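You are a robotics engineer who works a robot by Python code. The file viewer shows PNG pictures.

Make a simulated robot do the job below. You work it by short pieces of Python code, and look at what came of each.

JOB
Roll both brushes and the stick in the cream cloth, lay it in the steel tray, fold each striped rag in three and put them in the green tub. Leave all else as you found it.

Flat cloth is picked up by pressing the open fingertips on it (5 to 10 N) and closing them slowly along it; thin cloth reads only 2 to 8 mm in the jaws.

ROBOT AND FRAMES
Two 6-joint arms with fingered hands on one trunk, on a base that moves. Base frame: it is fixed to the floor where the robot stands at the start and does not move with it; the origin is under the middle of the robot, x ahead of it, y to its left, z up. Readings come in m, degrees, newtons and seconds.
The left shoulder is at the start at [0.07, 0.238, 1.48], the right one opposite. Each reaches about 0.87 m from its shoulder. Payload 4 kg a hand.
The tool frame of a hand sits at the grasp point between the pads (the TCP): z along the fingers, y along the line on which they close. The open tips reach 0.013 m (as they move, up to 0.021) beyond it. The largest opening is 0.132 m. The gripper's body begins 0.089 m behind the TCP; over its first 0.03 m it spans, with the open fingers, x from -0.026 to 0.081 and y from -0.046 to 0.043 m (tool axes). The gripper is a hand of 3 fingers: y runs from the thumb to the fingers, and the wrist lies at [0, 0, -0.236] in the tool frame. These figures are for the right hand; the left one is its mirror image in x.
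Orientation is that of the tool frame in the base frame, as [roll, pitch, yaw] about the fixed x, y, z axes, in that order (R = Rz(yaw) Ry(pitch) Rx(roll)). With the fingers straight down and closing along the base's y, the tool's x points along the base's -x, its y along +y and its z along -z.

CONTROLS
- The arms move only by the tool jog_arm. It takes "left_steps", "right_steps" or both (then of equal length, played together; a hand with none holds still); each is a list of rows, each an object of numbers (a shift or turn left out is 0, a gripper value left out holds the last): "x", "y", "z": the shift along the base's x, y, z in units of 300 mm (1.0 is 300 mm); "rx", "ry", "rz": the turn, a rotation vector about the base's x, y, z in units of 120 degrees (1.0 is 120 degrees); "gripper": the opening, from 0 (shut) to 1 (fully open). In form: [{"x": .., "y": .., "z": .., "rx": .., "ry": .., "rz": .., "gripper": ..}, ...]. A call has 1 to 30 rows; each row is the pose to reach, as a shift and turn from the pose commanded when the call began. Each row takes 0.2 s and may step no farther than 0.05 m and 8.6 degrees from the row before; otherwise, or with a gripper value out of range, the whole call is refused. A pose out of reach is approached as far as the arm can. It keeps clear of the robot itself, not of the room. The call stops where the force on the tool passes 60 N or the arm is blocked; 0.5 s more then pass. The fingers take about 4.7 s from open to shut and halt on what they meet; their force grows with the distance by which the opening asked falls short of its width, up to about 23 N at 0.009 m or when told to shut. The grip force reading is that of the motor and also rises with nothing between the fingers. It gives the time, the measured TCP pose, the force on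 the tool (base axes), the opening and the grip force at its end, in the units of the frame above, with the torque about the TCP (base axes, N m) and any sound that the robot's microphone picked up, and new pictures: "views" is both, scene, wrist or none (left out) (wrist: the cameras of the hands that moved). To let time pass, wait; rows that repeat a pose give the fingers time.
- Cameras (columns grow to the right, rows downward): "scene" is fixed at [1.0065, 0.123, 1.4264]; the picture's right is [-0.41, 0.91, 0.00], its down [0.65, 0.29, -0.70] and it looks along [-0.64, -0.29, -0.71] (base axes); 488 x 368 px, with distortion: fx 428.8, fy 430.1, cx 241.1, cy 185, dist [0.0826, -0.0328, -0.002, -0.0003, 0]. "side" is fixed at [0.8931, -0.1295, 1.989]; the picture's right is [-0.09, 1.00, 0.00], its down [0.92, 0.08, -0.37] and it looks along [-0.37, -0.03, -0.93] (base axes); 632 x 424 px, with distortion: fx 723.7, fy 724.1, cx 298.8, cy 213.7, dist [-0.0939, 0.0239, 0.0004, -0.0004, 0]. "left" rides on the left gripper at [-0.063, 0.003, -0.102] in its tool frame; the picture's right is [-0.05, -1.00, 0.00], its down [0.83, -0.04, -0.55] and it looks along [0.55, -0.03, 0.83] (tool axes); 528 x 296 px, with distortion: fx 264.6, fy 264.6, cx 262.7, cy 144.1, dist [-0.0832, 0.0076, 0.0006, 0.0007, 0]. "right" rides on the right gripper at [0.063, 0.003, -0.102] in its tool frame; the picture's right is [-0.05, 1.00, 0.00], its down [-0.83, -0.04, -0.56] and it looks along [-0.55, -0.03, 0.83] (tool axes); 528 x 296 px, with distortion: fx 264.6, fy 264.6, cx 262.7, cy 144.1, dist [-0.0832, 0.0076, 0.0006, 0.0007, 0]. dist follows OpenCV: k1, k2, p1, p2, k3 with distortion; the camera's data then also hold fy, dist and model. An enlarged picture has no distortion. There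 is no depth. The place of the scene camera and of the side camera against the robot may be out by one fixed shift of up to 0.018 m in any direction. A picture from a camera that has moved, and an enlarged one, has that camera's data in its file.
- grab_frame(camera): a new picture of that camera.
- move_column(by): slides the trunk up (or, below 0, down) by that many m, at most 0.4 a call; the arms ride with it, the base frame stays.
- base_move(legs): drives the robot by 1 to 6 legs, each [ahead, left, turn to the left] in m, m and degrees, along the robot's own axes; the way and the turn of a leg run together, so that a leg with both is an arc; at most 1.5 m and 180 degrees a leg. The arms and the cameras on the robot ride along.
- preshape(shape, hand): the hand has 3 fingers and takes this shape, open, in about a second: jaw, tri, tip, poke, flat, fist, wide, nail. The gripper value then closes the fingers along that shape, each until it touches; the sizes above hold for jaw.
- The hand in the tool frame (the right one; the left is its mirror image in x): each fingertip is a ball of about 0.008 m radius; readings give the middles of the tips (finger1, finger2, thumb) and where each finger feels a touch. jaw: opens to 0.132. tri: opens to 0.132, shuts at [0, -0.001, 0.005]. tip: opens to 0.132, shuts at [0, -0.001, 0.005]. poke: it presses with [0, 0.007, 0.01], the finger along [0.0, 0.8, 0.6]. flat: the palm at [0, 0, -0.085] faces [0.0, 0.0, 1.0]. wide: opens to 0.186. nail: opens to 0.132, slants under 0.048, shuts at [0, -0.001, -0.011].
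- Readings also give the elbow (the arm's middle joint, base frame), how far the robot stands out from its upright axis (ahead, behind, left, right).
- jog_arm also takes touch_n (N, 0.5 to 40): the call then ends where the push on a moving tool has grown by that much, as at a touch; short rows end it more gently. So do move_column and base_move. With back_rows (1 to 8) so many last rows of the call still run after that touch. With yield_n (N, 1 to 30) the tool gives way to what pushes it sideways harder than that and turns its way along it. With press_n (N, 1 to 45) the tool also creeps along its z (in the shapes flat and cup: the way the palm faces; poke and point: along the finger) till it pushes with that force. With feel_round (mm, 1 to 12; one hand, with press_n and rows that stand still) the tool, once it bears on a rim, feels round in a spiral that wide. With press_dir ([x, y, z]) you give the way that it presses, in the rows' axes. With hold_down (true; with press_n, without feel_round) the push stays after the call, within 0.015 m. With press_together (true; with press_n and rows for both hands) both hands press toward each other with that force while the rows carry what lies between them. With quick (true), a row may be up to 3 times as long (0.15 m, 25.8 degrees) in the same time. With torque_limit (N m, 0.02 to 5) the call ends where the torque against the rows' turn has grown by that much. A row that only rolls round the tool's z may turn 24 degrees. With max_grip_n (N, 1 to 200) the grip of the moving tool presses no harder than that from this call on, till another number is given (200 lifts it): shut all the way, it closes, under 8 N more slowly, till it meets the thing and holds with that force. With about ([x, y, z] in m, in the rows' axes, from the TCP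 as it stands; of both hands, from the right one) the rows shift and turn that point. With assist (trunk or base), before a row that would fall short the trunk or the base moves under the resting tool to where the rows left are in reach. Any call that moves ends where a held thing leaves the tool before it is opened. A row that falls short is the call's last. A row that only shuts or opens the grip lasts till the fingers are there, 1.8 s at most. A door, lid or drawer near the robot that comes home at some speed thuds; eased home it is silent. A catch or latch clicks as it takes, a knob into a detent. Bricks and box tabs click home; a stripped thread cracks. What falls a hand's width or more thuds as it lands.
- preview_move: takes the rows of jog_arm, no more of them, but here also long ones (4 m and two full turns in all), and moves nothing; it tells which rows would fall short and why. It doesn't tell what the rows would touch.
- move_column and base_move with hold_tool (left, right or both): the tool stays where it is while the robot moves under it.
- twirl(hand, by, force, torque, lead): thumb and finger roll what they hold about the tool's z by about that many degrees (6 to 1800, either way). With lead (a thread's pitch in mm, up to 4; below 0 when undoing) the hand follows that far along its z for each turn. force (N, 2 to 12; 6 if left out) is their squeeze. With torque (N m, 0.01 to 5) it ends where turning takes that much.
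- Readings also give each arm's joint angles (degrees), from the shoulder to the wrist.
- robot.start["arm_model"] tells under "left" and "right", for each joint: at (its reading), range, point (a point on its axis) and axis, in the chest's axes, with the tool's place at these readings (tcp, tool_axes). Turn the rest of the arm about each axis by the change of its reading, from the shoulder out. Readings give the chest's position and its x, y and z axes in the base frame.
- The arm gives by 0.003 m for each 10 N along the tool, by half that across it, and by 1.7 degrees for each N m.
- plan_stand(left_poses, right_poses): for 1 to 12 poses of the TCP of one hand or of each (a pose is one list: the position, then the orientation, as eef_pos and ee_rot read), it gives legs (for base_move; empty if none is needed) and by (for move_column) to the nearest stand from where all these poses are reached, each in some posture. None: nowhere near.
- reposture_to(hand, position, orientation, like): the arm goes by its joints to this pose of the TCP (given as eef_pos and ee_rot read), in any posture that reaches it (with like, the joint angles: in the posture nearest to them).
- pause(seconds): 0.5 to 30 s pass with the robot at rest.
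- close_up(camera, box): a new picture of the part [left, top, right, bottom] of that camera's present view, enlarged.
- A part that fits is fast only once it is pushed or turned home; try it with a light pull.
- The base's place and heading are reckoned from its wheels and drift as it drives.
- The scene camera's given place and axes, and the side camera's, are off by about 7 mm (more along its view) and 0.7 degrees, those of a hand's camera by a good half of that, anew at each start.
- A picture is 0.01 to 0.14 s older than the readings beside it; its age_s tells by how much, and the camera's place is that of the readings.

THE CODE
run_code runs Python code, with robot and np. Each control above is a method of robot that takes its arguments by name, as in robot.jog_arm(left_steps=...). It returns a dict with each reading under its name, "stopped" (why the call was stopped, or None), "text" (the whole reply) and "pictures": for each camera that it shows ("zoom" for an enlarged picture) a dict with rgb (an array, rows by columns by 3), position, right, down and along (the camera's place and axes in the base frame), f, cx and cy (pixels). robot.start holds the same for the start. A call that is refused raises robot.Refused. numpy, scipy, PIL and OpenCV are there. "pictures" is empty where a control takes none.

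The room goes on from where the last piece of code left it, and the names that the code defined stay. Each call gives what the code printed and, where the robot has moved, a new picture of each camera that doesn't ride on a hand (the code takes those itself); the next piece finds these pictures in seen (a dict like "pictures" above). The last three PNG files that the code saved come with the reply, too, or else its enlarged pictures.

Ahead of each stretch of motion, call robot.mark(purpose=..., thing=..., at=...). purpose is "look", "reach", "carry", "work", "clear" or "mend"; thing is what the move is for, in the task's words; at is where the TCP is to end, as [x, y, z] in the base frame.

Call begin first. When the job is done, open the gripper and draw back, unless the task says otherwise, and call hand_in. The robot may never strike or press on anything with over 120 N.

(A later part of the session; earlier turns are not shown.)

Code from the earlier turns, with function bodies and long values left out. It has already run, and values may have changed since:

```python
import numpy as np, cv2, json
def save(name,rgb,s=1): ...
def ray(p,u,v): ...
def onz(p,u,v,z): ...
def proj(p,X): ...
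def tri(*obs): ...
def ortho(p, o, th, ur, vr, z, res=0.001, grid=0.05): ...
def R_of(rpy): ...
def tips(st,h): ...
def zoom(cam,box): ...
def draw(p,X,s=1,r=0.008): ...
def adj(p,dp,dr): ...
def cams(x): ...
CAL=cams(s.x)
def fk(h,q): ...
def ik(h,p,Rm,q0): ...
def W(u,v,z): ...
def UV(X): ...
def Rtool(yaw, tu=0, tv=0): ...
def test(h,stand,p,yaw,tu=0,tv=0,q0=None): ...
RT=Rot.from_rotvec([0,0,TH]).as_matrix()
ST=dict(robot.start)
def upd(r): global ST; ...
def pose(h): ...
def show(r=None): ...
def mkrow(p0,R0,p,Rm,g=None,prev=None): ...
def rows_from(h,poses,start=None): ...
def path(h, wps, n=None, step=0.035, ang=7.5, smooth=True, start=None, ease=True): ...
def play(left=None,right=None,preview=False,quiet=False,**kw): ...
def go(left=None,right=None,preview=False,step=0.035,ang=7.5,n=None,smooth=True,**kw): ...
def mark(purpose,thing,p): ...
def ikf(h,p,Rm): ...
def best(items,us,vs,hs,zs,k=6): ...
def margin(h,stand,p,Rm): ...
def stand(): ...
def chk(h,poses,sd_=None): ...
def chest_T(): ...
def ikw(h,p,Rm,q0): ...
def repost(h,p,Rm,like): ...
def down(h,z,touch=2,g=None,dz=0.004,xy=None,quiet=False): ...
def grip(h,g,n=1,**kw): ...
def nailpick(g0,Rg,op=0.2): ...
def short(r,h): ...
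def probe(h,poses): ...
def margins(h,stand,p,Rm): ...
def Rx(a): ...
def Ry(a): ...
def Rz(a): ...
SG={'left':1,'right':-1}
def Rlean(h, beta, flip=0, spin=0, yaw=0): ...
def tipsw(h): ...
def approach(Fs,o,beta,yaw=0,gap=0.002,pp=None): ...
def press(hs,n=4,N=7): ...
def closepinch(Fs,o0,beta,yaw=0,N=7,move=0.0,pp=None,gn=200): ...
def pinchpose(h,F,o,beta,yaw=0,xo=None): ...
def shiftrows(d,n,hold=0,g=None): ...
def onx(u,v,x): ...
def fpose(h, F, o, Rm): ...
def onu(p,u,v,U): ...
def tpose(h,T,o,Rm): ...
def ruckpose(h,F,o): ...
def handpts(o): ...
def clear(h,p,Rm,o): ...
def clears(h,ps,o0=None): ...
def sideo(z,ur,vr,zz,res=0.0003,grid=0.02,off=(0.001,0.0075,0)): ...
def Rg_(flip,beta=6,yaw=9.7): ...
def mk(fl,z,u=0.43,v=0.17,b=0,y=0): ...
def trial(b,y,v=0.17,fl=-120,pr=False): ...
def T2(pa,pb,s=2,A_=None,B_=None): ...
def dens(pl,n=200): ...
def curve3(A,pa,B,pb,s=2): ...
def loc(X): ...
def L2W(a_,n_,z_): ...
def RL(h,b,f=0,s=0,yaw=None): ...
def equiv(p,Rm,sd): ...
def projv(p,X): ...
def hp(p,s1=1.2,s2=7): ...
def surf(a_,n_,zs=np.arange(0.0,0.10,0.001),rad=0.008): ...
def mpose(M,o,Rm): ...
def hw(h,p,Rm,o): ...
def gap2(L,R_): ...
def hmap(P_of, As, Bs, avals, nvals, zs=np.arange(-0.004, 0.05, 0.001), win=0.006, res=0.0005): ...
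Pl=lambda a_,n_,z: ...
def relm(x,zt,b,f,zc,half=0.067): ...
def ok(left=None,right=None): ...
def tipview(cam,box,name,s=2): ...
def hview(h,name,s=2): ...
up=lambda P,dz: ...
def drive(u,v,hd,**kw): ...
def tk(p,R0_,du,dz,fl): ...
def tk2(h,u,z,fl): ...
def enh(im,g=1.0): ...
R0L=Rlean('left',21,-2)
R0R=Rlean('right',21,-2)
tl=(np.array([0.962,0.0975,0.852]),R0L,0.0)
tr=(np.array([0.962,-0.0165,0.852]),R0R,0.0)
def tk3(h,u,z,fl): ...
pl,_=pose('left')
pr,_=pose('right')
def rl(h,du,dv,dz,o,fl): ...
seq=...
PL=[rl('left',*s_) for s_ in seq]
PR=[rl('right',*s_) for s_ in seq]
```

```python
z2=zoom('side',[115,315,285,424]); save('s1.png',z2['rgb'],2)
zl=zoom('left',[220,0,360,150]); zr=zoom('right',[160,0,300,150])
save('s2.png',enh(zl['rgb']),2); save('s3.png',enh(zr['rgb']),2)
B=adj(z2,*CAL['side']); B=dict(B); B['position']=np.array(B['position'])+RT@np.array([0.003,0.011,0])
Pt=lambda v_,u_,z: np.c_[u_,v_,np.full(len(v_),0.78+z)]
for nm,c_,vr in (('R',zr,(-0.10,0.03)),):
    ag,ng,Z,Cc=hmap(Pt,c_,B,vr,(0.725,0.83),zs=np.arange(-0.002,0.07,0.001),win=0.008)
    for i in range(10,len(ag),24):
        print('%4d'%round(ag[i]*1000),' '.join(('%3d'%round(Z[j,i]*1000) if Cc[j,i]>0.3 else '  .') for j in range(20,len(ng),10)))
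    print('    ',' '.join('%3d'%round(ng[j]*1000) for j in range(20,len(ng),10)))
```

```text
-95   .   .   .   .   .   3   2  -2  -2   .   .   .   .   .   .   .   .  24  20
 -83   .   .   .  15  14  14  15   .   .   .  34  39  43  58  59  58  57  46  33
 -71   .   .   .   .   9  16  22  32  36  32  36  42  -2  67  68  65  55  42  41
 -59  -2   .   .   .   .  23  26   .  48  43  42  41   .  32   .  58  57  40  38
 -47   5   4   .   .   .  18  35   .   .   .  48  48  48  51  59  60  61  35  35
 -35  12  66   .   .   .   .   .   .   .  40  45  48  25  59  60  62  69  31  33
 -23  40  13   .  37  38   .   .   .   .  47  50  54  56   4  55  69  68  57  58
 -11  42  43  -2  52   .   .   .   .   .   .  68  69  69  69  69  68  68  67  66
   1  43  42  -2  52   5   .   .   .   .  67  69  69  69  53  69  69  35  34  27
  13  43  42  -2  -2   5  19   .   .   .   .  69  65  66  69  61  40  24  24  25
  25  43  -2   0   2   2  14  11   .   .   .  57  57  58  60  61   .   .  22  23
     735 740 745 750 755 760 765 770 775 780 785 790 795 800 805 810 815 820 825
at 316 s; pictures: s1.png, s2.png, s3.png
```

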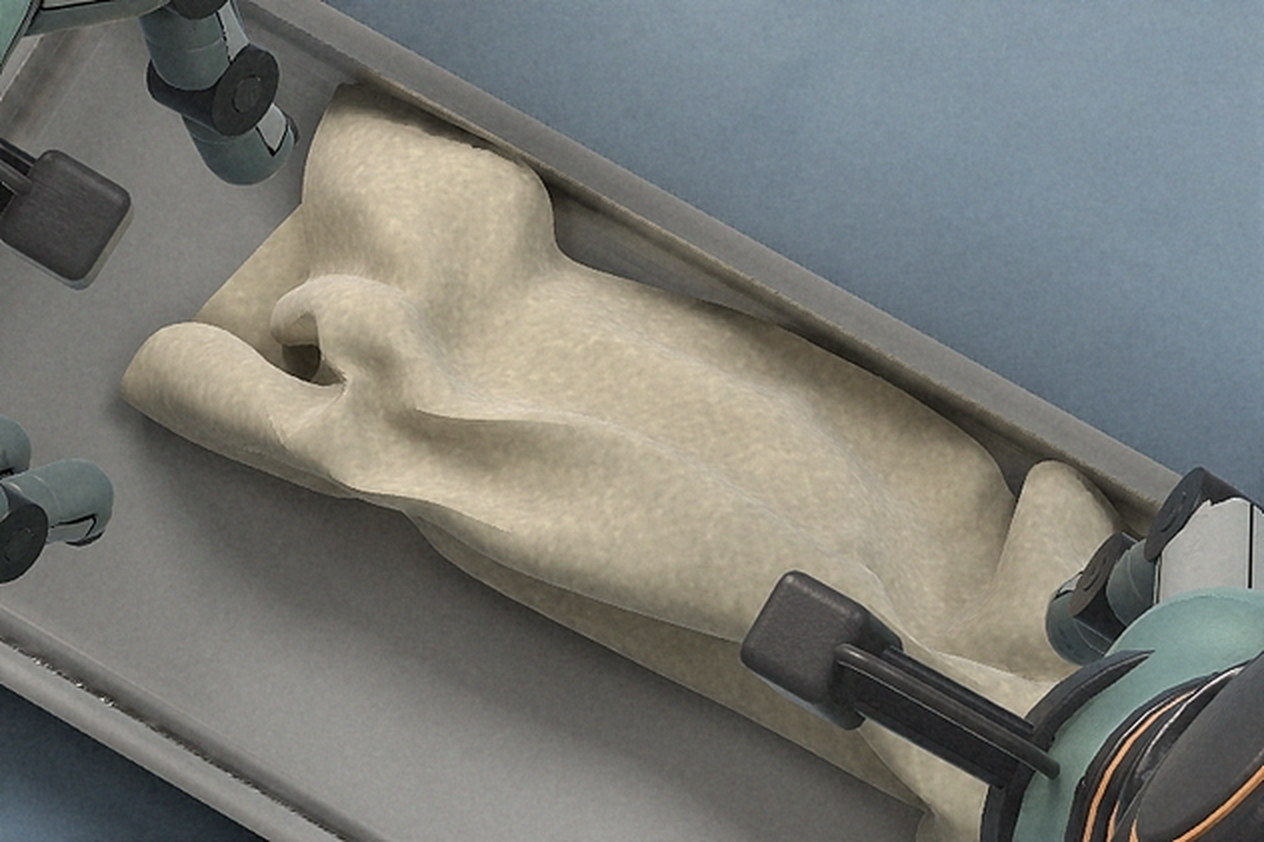

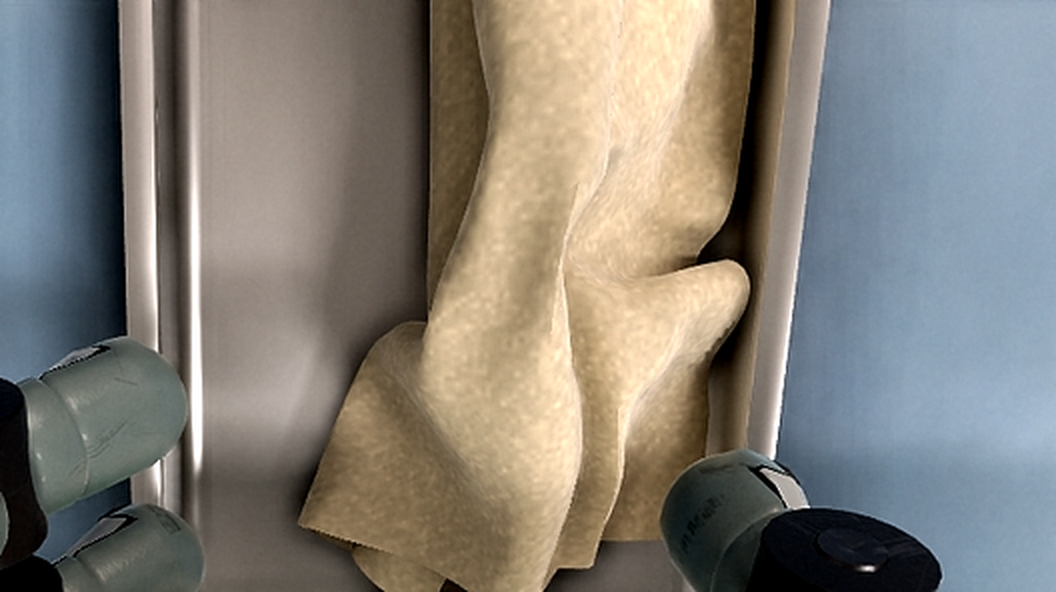

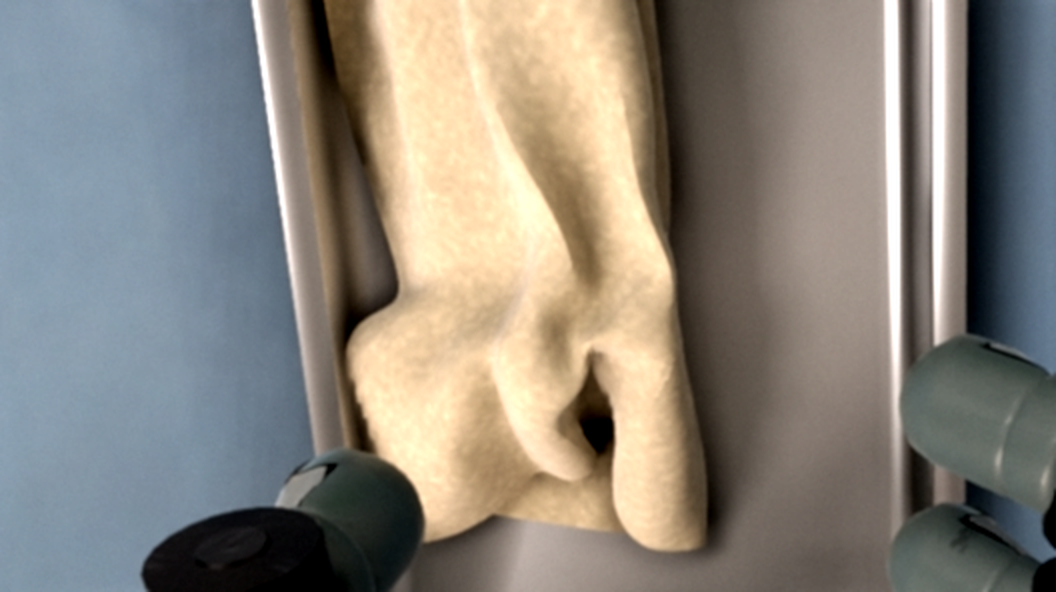

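```python
def fx(z_,cam,off=(0.003,0.011,0)):
    B=dict(adj(z_,*CAL[cam])); B['position']=np.array(B['position'])+RT@np.array(off); return B
z1=zoom('scene',[85,245,175,325]); save('s1.png',z1['rgb'],2)
ZL=adj(zl,*CAL['left']); S2=fx(z2,'side')
def t2(*obs):
    o=tri(*[(p,x/2,y/2) for p,x,y in obs]); return UV(o[0]).round(4),o[1].round(4)
print('L pleat mouth top',t2((ZL,740,265),(S2,1050,462)))
print('R cone left shoulder',t2((zr,352,335),(S2,535,170)))
print('R cone corner',t2((zr,405,520),(S2,340,85)))
print('R valley',t2((zr,398,290),(S2,560,250)))
print('far R tip',t2((zr,705,545),(S2,120,388)))
print('curl',t2((zr,590,470),(S2,272,330)))
```

```text
L pleat mouth top (array([0.7332, 0.0982, 0.7951]), array([0.0018, 0.0018]))
R cone left shoulder (array([ 0.7356, -0.0311,  0.8015]), array([0.0029, 0.0029]))
R cone corner (array([ 0.7394, -0.0812,  0.7888]), array([0.0051, 0.0051]))
R valley (array([ 0.7465, -0.0197,  0.7924]), array([0.0017, 0.0017]))
far R tip (array([ 0.82  , -0.078 ,  0.8361]), array([0.0003, 0.0003]))
curl (array([ 0.7926, -0.0647,  0.8033]), array([0.001, 0.001]))
at 316 s; pictures: s1.png
```

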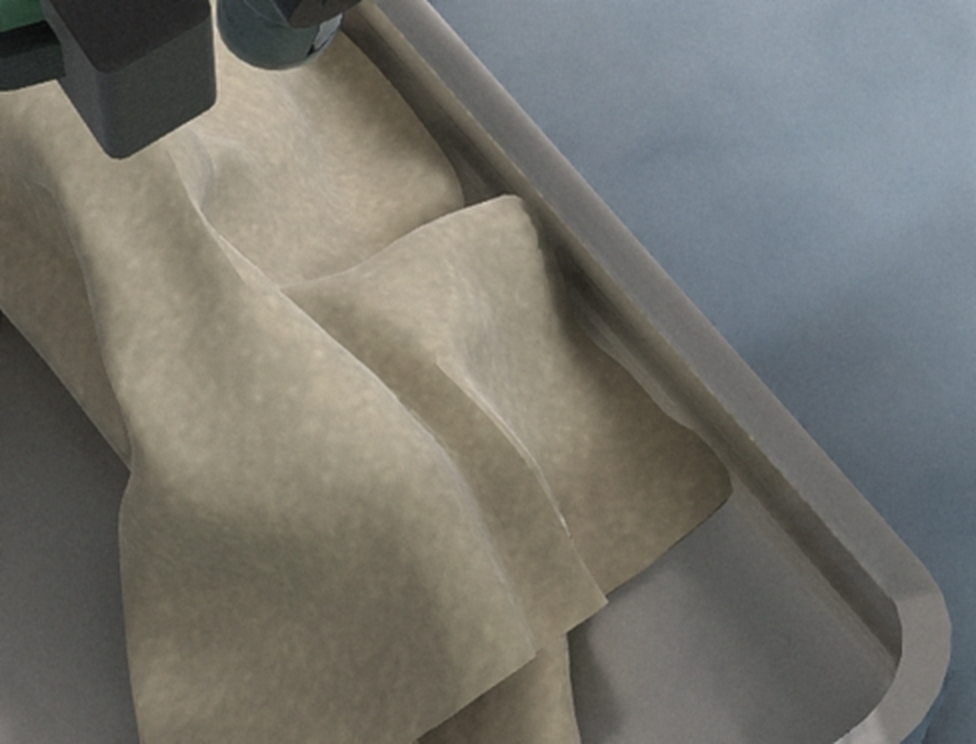

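```python
S1=fx(z1,'scene')
print('L pleat top',t2((S1,512,196),(S2,1048,462)),t2((S1,512,196),(ZL,738,262)))
print('L pleat root',t2((S1,283,287),(ZL,567,258)))
print('L corner',t2((S1,730,492),(ZL,690,540)))
print('L S-fold end',t2((S1,606,600),(ZL,598,568)))
print('L ridge end',t2((S1,535,655),(ZL,545,592)))
print('valley',t2((S1,462,200),(S2,1012,492)))
ag,ng,Z,Cc=hmap(Pt,S1,ZL,(0.05,0.17),(0.725,0.84),zs=np.arange(-0.002,0.07,0.001),win=0.007)
for i in range(10,len(ag),16):
    print('%4d'%round(ag[i]*1000),' '.join(('%3d'%round(Z[j,i]*1000) if Cc[j,i]>0.3 else '  .') for j in range(20,len(ng),10)))
print('    ',' '.join('%3d'%round(ng[j]*1000) for j in range(20,len(ng),10)))
```

```text
L pleat top (array([0.7347, 0.1003, 0.8   ]), array([0.0003, 0.0003])) (array([0.7332, 0.0957, 0.7936]), array([0.0003, 0.0003]))
L pleat root (array([0.7777, 0.0986, 0.8128]), array([0.0001, 0.0001]))
L corner (array([0.7352, 0.1674, 0.7841]), array([0.0009, 0.0009]))
L S-fold end (array([0.7625, 0.1747, 0.7919]), array([0.0024, 0.0024]))
L ridge end (array([0.7777, 0.1799, 0.7998]), array([0.0029, 0.0029]))
valley (array([0.7435, 0.0971, 0.8033]), array([0.0007, 0.0007]))
  55  32  23   .   .   .   .   .   .   .   .   4   .  47  47   .  -2  -2  -2  -2   .   .
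  63  37  35  33   .   .   .  65   .   .   .   .   .   .   .   .   .  -2  -2   .   .   .
  71  42  40  39  38   .   .  69   .   .   .   .   .   .  69  69   .   .   .   .   .   .
  79  42  46  48   .   .   .  69   .   .   .   .  47   .   .   .   .  44  49   .   .   .
  87  42  48  15  15  14   .   .  -2  -2  -2   .  49   .   .   .   .  48  54   .   .   .
  95  15  55  60   .  30  31   .   .   .   9   .   .   .   .   .   .  50   .   .   .   .
 103   .  21  67  27  29  31   .  34  34  34   .   .  69   .   .   .  51  51   .   .   .
 111  23  21  64  66   .   .  32  32  34  35   .   .  64   .  69  69  14   .   .   .   .
 119  30  17  17  58   .   .  29  31  32  35  41   .   .  50   .  21  35  34  33  30   .
 127  38  17  18  19   .   .   5  17  28  29   .  40   .   .   .   .   .  34  34  34   .
 135  42  46  25  26   .   .   .  14  15  15   .   .   .   .   .  38   .   .  36  37  38
 143   .   .  17  27  27   .  55  58   .  25   .   .   .  35  36   .   .   .   .  42  43
 151   .   .  30  31  35   .  59  59  41  58  67   .   .   .   .   .   .   .   .  43  43
 159   .   .   .  36  35   .   .   .  41  42  68   .   .   .   .   .   .   .   .   .  41
 167   .  17   3   3   .   .  21  32  40  49   .   .  58   .   .   .   .   .  39  39  40
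     735 740 745 750 755 760 765 770 775 780 785 790 795 800 805 810 815 820 825 830 835
at 316 s; pictures: none, as the robot has not moved
```

```python
RgL=Rlean('left',21,9); RgR=Rlean('right',21,9)
GL=(np.array([0.796,0.0975,0.8262]),RgL,0.05/0.132); GR=(np.array([0.797,-0.0155,0.8262]),RgR,0.05/0.132)
PL=path('left',[(np.array([0.798,0.104,0.875]),Rlean('left',21,6),0.055/0.132),GL],n=9); PR=path('right',[(np.array([0.799,-0.022,0.875]),Rlean('right',21,6),0.055/0.132),GR],n=9)
print(chk('left',PL),chk('right',PR))
if ok(PL,PR):
    mark('mend','cream cloth roll',GR[0])
    r=play(left=PL,right=PR,views='wrist',quiet=True); print(r['stopped'])
    save('s2.png',r['pictures']['left']['rgb'],2); save('s3.png',r['pictures']['right']['rgb'],2)
```

```text
(0.008, 'wrist', 0) (0.008, 'wrist', 0)
None
at 319 s; pictures: scene, side, s2.png, s3.png
```

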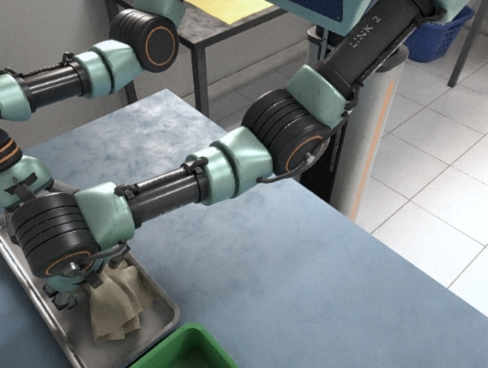

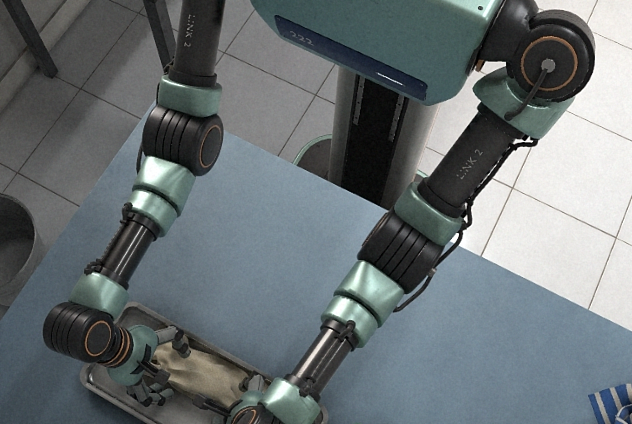

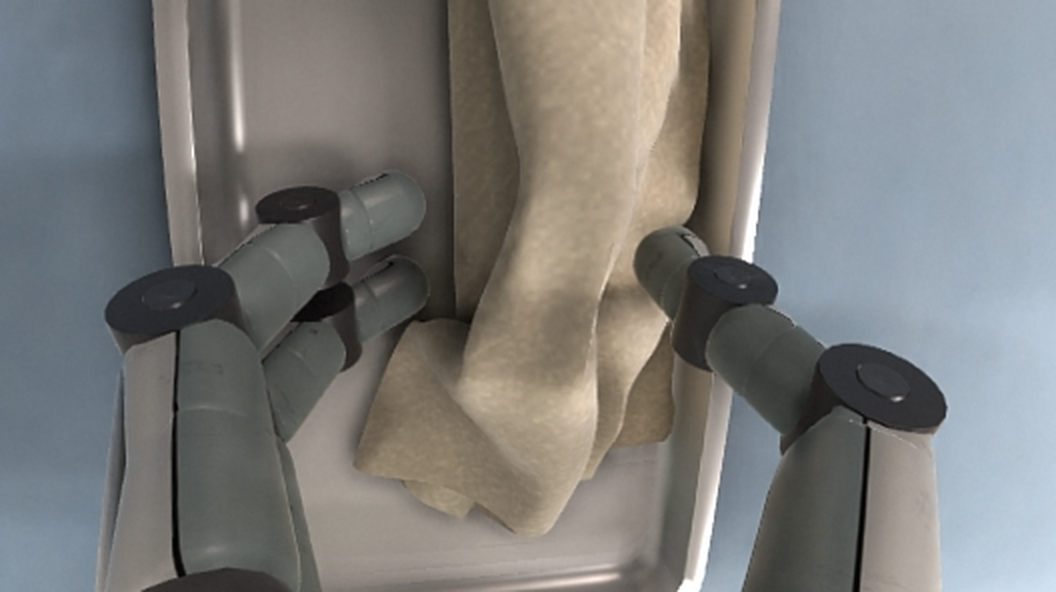

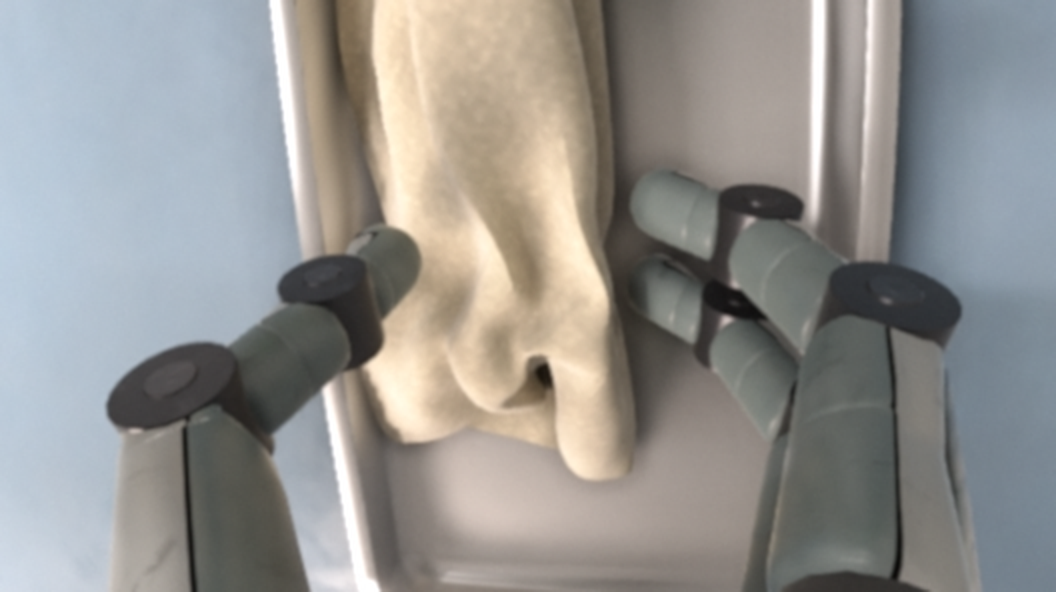

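```python
import inspect
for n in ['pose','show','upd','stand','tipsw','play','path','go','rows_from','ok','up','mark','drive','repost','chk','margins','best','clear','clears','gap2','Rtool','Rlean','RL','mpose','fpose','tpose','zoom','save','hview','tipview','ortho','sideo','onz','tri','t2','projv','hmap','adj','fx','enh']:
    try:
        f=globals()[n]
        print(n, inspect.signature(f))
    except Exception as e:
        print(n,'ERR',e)
hview('left','a.png'); hview('right','b.png')
z=zoom('side',[120,60,330,220]); save('c.png',z['rgb'],1)
```

```text
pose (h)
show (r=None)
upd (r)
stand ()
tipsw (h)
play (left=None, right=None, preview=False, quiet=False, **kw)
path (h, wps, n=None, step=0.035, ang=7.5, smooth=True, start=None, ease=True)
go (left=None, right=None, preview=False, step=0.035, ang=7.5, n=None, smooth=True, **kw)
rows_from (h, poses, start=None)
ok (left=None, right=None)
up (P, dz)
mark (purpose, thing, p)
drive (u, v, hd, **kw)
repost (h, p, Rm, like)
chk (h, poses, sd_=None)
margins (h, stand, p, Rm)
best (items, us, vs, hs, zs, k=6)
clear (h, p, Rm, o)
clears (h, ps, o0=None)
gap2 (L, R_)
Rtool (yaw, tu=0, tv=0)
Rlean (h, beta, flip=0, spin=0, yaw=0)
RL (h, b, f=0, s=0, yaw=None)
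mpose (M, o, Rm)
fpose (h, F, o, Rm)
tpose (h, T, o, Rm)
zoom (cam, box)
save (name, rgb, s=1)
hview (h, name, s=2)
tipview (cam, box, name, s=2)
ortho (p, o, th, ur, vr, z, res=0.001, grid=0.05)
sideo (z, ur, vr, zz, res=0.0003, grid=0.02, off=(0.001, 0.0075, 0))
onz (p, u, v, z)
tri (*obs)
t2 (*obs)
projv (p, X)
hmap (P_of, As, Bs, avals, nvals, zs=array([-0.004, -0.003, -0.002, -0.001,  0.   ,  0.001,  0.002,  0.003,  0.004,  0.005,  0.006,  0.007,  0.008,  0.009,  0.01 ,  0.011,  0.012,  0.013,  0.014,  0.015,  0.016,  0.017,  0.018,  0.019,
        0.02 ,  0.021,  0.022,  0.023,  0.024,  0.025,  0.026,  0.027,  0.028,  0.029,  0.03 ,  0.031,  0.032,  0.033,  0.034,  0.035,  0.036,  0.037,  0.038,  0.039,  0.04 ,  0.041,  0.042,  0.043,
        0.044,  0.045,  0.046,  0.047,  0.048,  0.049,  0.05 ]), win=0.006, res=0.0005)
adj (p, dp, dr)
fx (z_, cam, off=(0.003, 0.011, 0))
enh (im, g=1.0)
at 319 s; pictures: a.png, b.png, c.png
```

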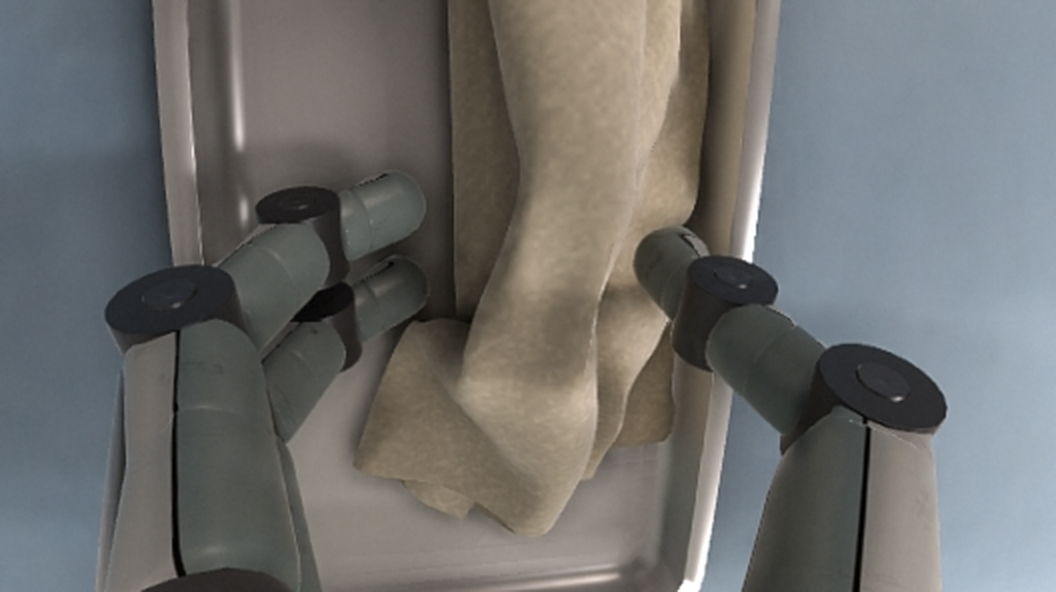

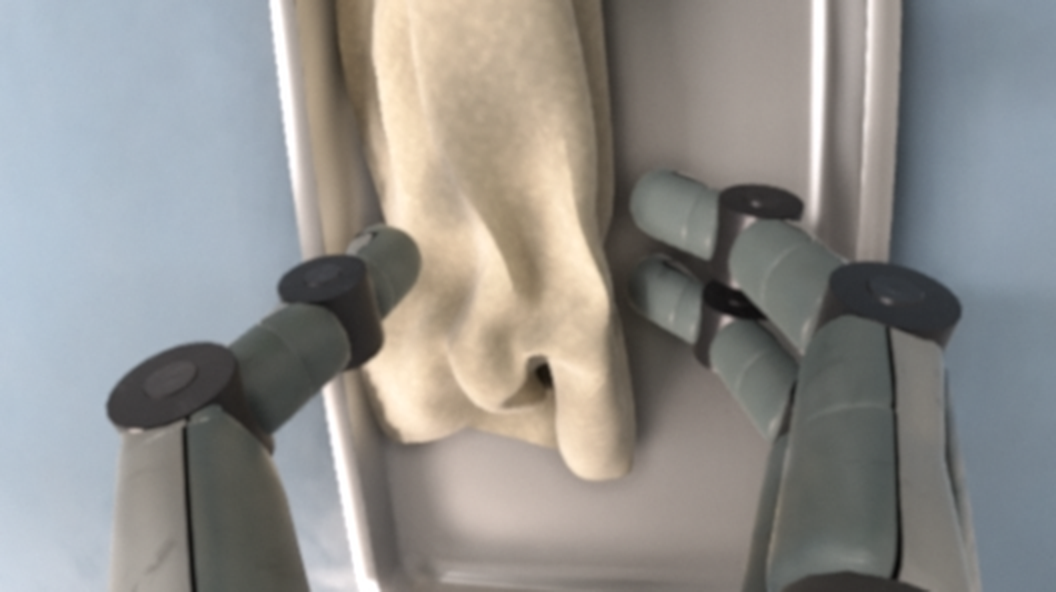

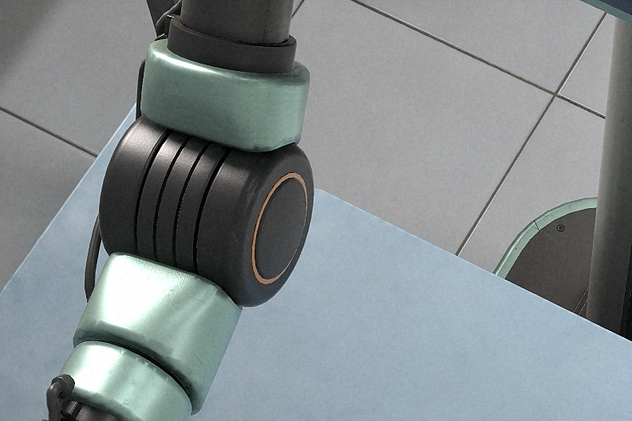

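```python
a=robot.grab_frame(camera='scene')['pictures']['scene']; b=robot.grab_frame(camera='side')['pictures']['side']
save('a.png',a['rgb'],2); save('b.png',b['rgb'],2)
show()
```

```text
left uvz [0.7963 0.0973 0.8258] z [-0.15 -0.36 -0.92] y [ 0.99 -0.   -0.16] open 0.0508 gf 0.1 F [0.6 0.8 1.8] q [40.3, -10.9, 0.0, 55.6, 14.0, -102.0, 11.0]
right uvz [ 0.7968 -0.0154  0.8263] z [-0.14  0.36 -0.92] y [ 0.99  0.   -0.15] open 0.0493 gf 0.0 F [-0.4 -1.1  0.9] q [39.6, -10.4, 0.0, 57.2, 14.5, -102.2, 11.2]
t 318.5 stopped None chest [0.221 0.041 1.261] base [0.2153, -0.0497, -23.3]
at 319 s; pictures: a.png, b.png
```

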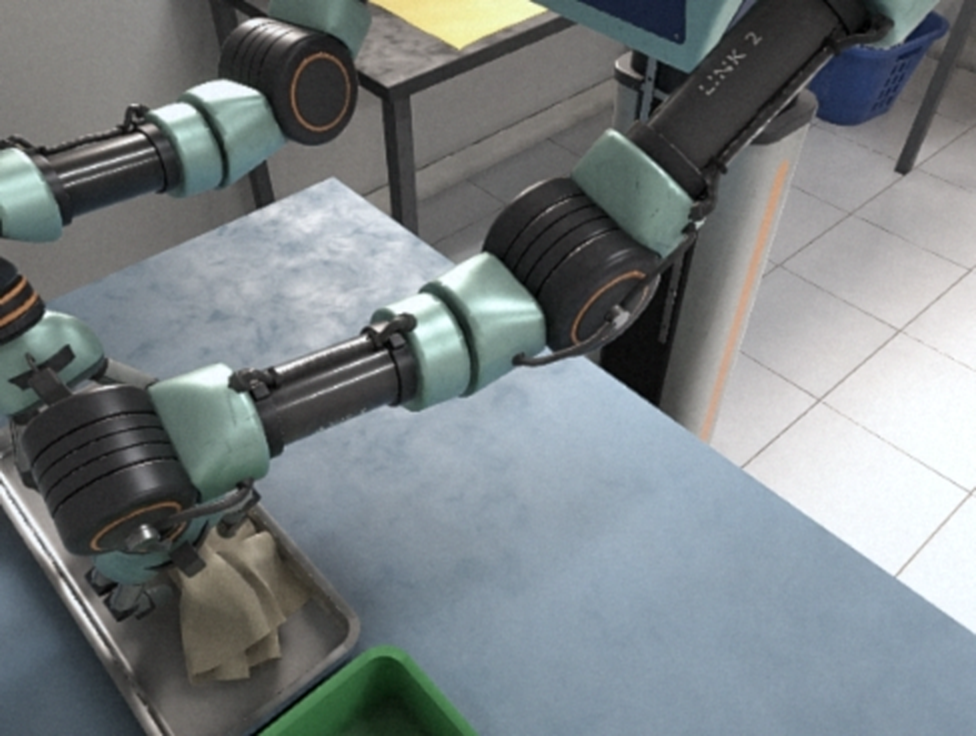

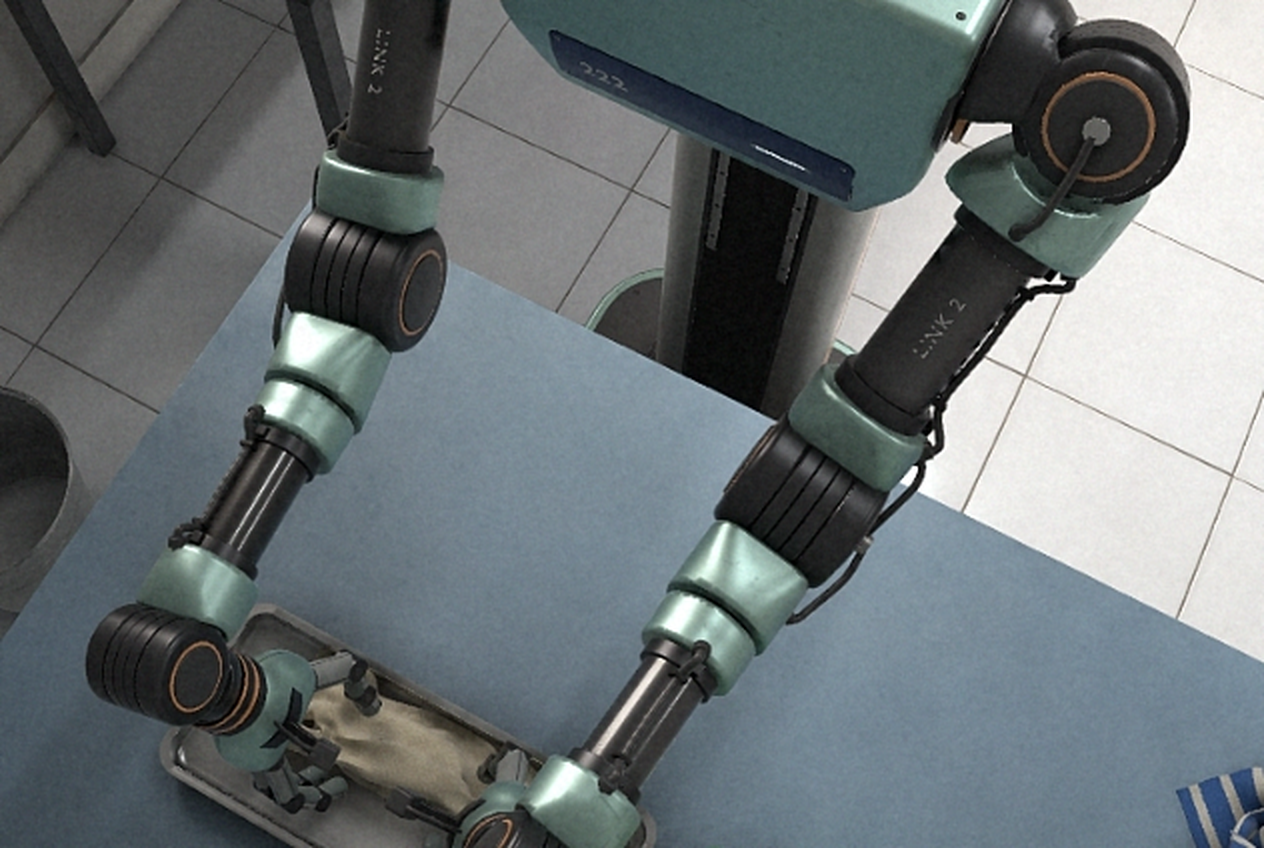

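```python
pL,RLq=pose('left'); pR,RRq=pose('right')
A0=robot.grab_frame(camera='left')['pictures']['left']; B0=robot.grab_frame(camera='right')['pictures']['right']
mark('mend','roll in the cream cloth (wind it snug)',(0.796,0.0975,0.846))
L=[(pL,RLq,0.0)]*2; Rr=[(pR,RRq,0.0)]*2
r=play(left=L,right=Rr,max_grip_n=16)
hview('left','a.png'); hview('right','b.png')
```

```text
left uvz [0.796  0.0968 0.826 ] z [-0.15 -0.36 -0.92] y [ 0.99 -0.   -0.16] open 0.0 gf 15.7 F [ 0.9 -0.   1.9] q [40.3, -11.0, 0.0, 55.7, 14.0, -102.0, 11.0]
right uvz [ 0.7968 -0.0151  0.8266] z [-0.14  0.36 -0.92] y [ 0.99  0.   -0.15] open 0.0 gf 16.2 F [-0.6 -0.3  1. ] q [39.5, -10.4, 0.0, 57.2, 14.5, -102.3, 11.2]
t 321.9 stopped None chest [0.221 0.041 1.261] base [0.2153, -0.0497, -23.3]
  | left joints allow a turn about the tool's z of: [180.0, -160.0]
  | right joints allow a turn about the tool's z of: [160.0, -180.0]
at 322 s; pictures: scene, side, a.png, b.png
```

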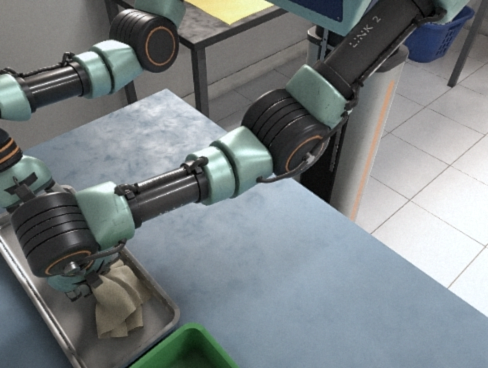

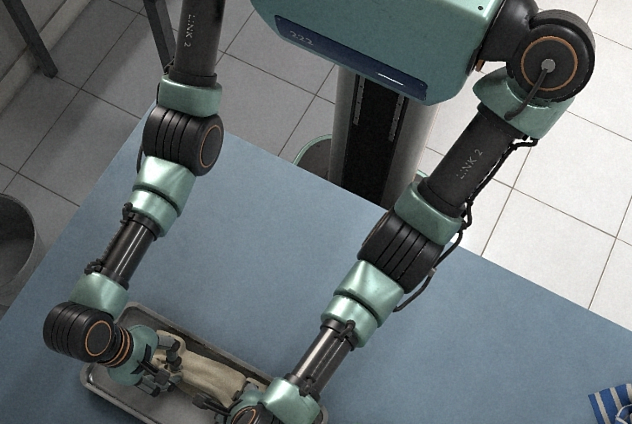

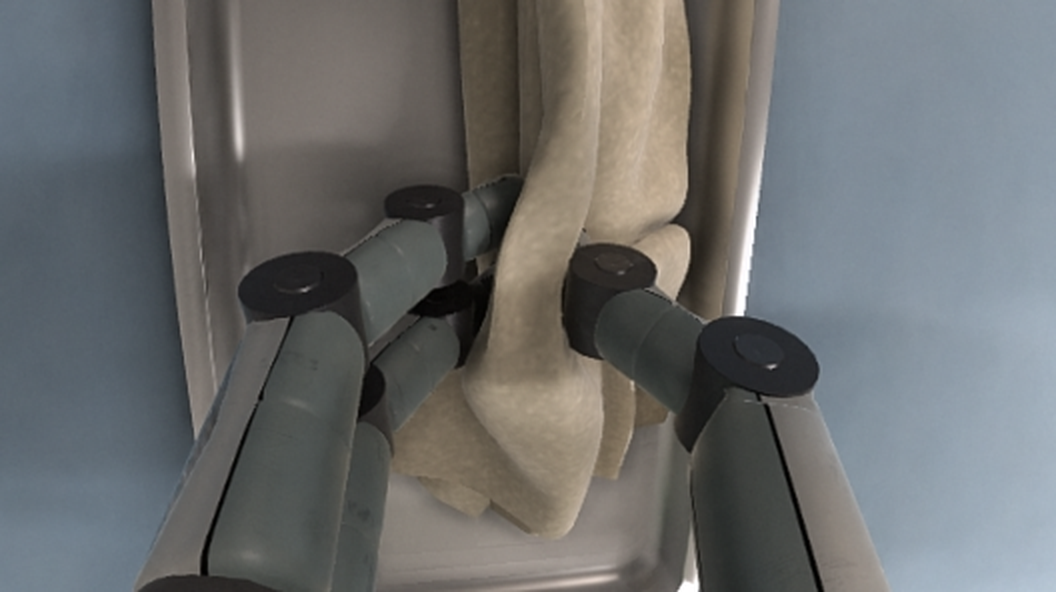

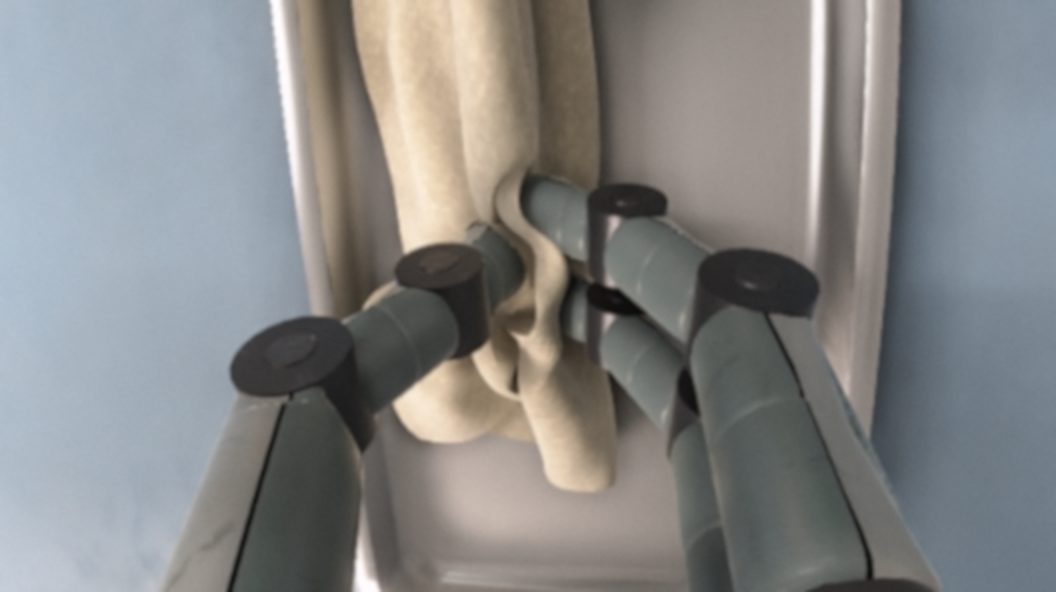

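```python
A1=robot.grab_frame(camera='left')['pictures']['left']; B1=robot.grab_frame(camera='right')['pictures']['right']
pL,RLq=pose('left'); pR,RRq=pose('right')
dz=[0.004,0.010,0.017,0.023,0.026]
L=[(pL+[0,0,d],RLq,0.0) for d in dz]; Rr=[(pR+[0,0,d],RRq,0.0) for d in dz]
r=play(left=L,right=Rr)
hview('left','a.png'); hview('right','b.png')
z=zoom('side',[70,290,340,424]); save('c.png',z['rgb'],1.6)
```

```text
left uvz [0.7961 0.0964 0.8519] z [-0.15 -0.36 -0.92] y [ 0.99 -0.   -0.16] open 0.0 gf 15.9 F [0.6 0.1 1.4] q [40.7, -11.4, 0.0, 59.7, 14.0, -106.2, 12.4]
right uvz [ 0.7966 -0.0153  0.8518] z [-0.14  0.36 -0.92] y [ 0.99  0.   -0.15] open 0.0 gf 15.8 F [-0.4  0.   0.6] q [39.9, -10.8, 0.0, 61.2, 14.5, -106.4, 12.6]
t 323.3 stopped None chest [0.221 0.041 1.261] base [0.2153, -0.0497, -23.3]
  | left joints allow a turn about the tool's z of: [180.0, -160.0]
  | right joints allow a turn about the tool's z of: [160.0, -180.0]
at 324 s; pictures: scene, side, a.png, b.png, c.png
```

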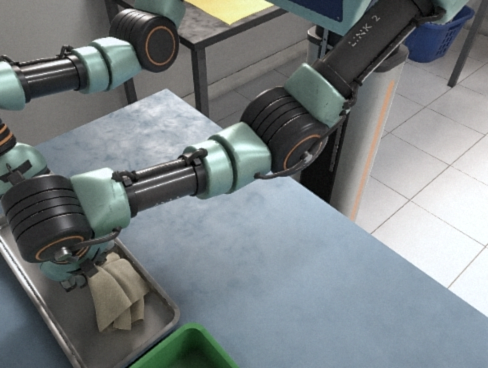

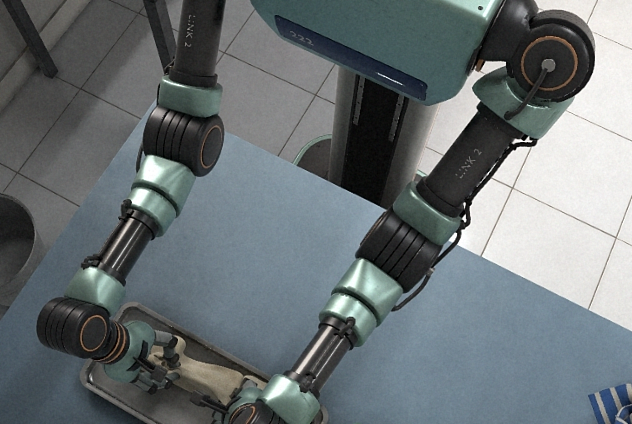

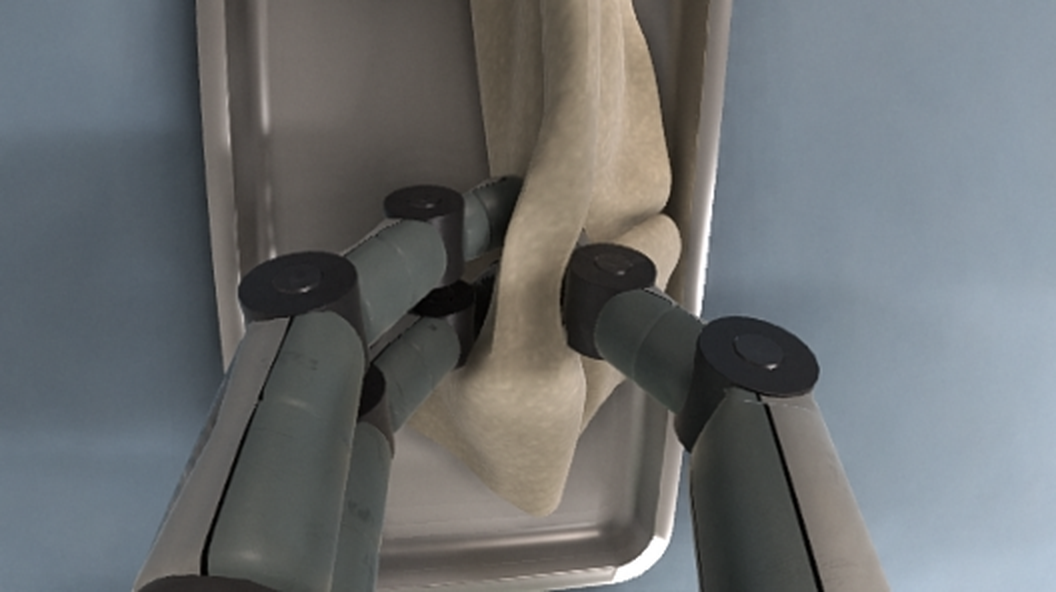

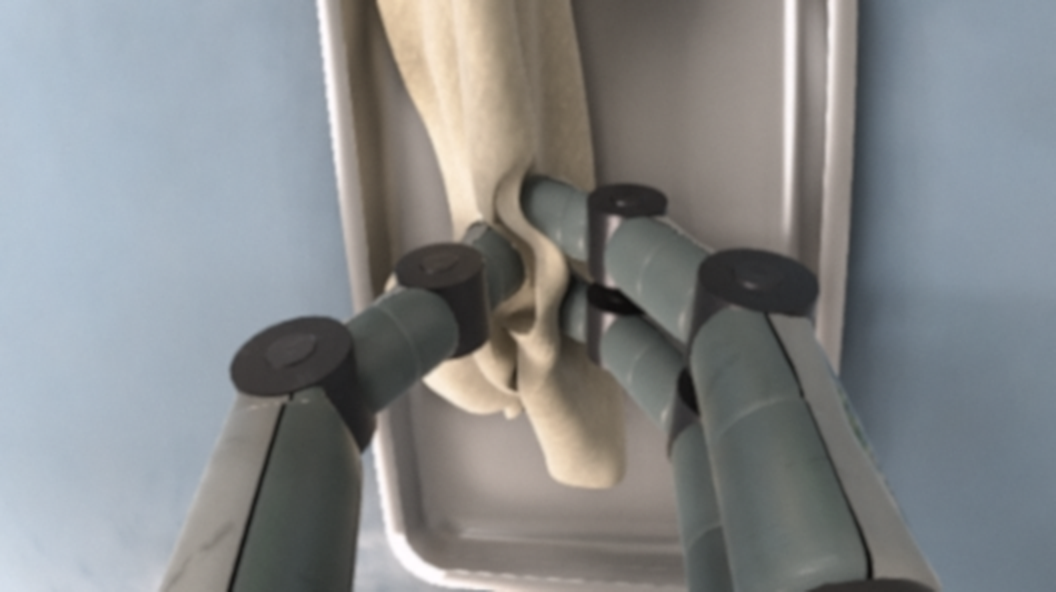

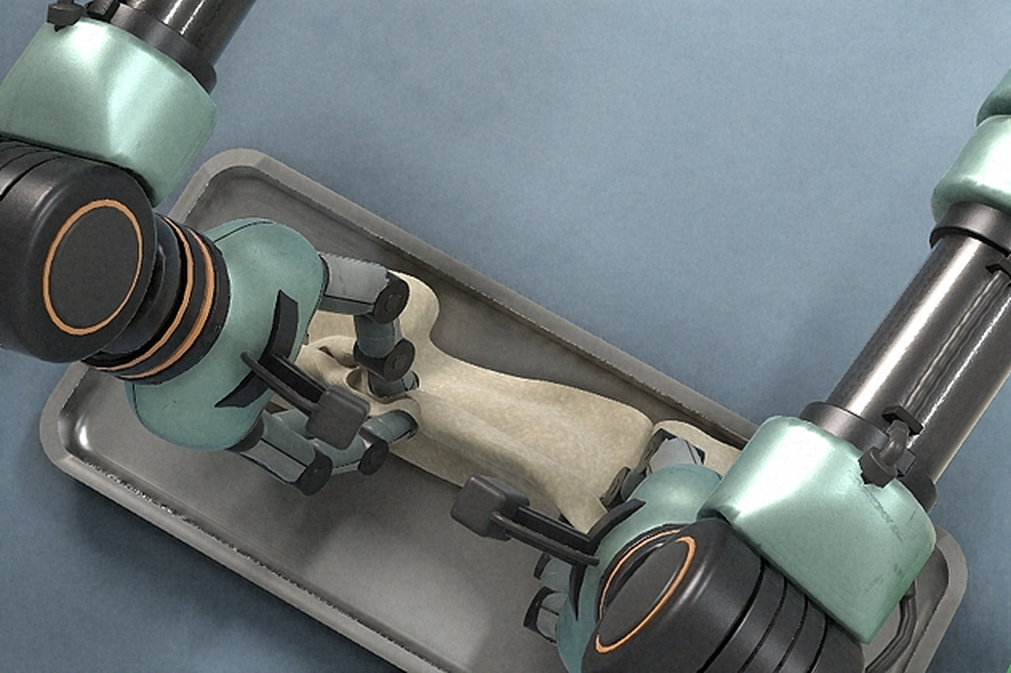

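```python
z=zoom('scene',[60,235,180,345]); save('a.png',enh(z['rgb']),2)
z2=zoom('left',[180,0,400,150]); save('b.png',z2['rgb'],1.6)
z3=zoom('right',[140,0,360,150]); save('c.png',z3['rgb'],1.6)
print([k for k in ST.keys()])
```

```text
['stopped', 'text', 'clock', 'left_eef_pos', 'left_ee_rot', 'left_wrist_force', 'left_wrist_torque', 'left_opening', 'left_grasp_force', 'left_shape', 'left_fingertips', 'left_joint angles', 'left_elbow', 'right_eef_pos', 'right_ee_rot', 'right_wrist_force', 'right_wrist_torque', 'right_opening', 'right_grasp_force', 'right_shape', 'right_fingertips', 'right_joint angles', 'right_elbow', 'trunk travel left (down, up)', 'robot x, y, heading', 'stands out', 'chest position', 'chest axes', 'pictures', 'arm_model', "left joints allow a turn about the tool's z of", "right joints allow a turn about the tool's z of", 'right hand out of reach, approached as far as the arm can', 'right_touch', 'stopped in row 5 (right hand)', 'left_mean force', 'right_mean force', 'stopped in row 6 (right hand)', 'stopped in row 7 (right hand)', 'stopped in row 4 (right hand)', 'left_touch', 'stopped in row 4 (left hand)', 'stopped in row 8 (left hand)', 'stopped in leg 1']
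at 324 s; pictures: a.png, b.png, c.png
```

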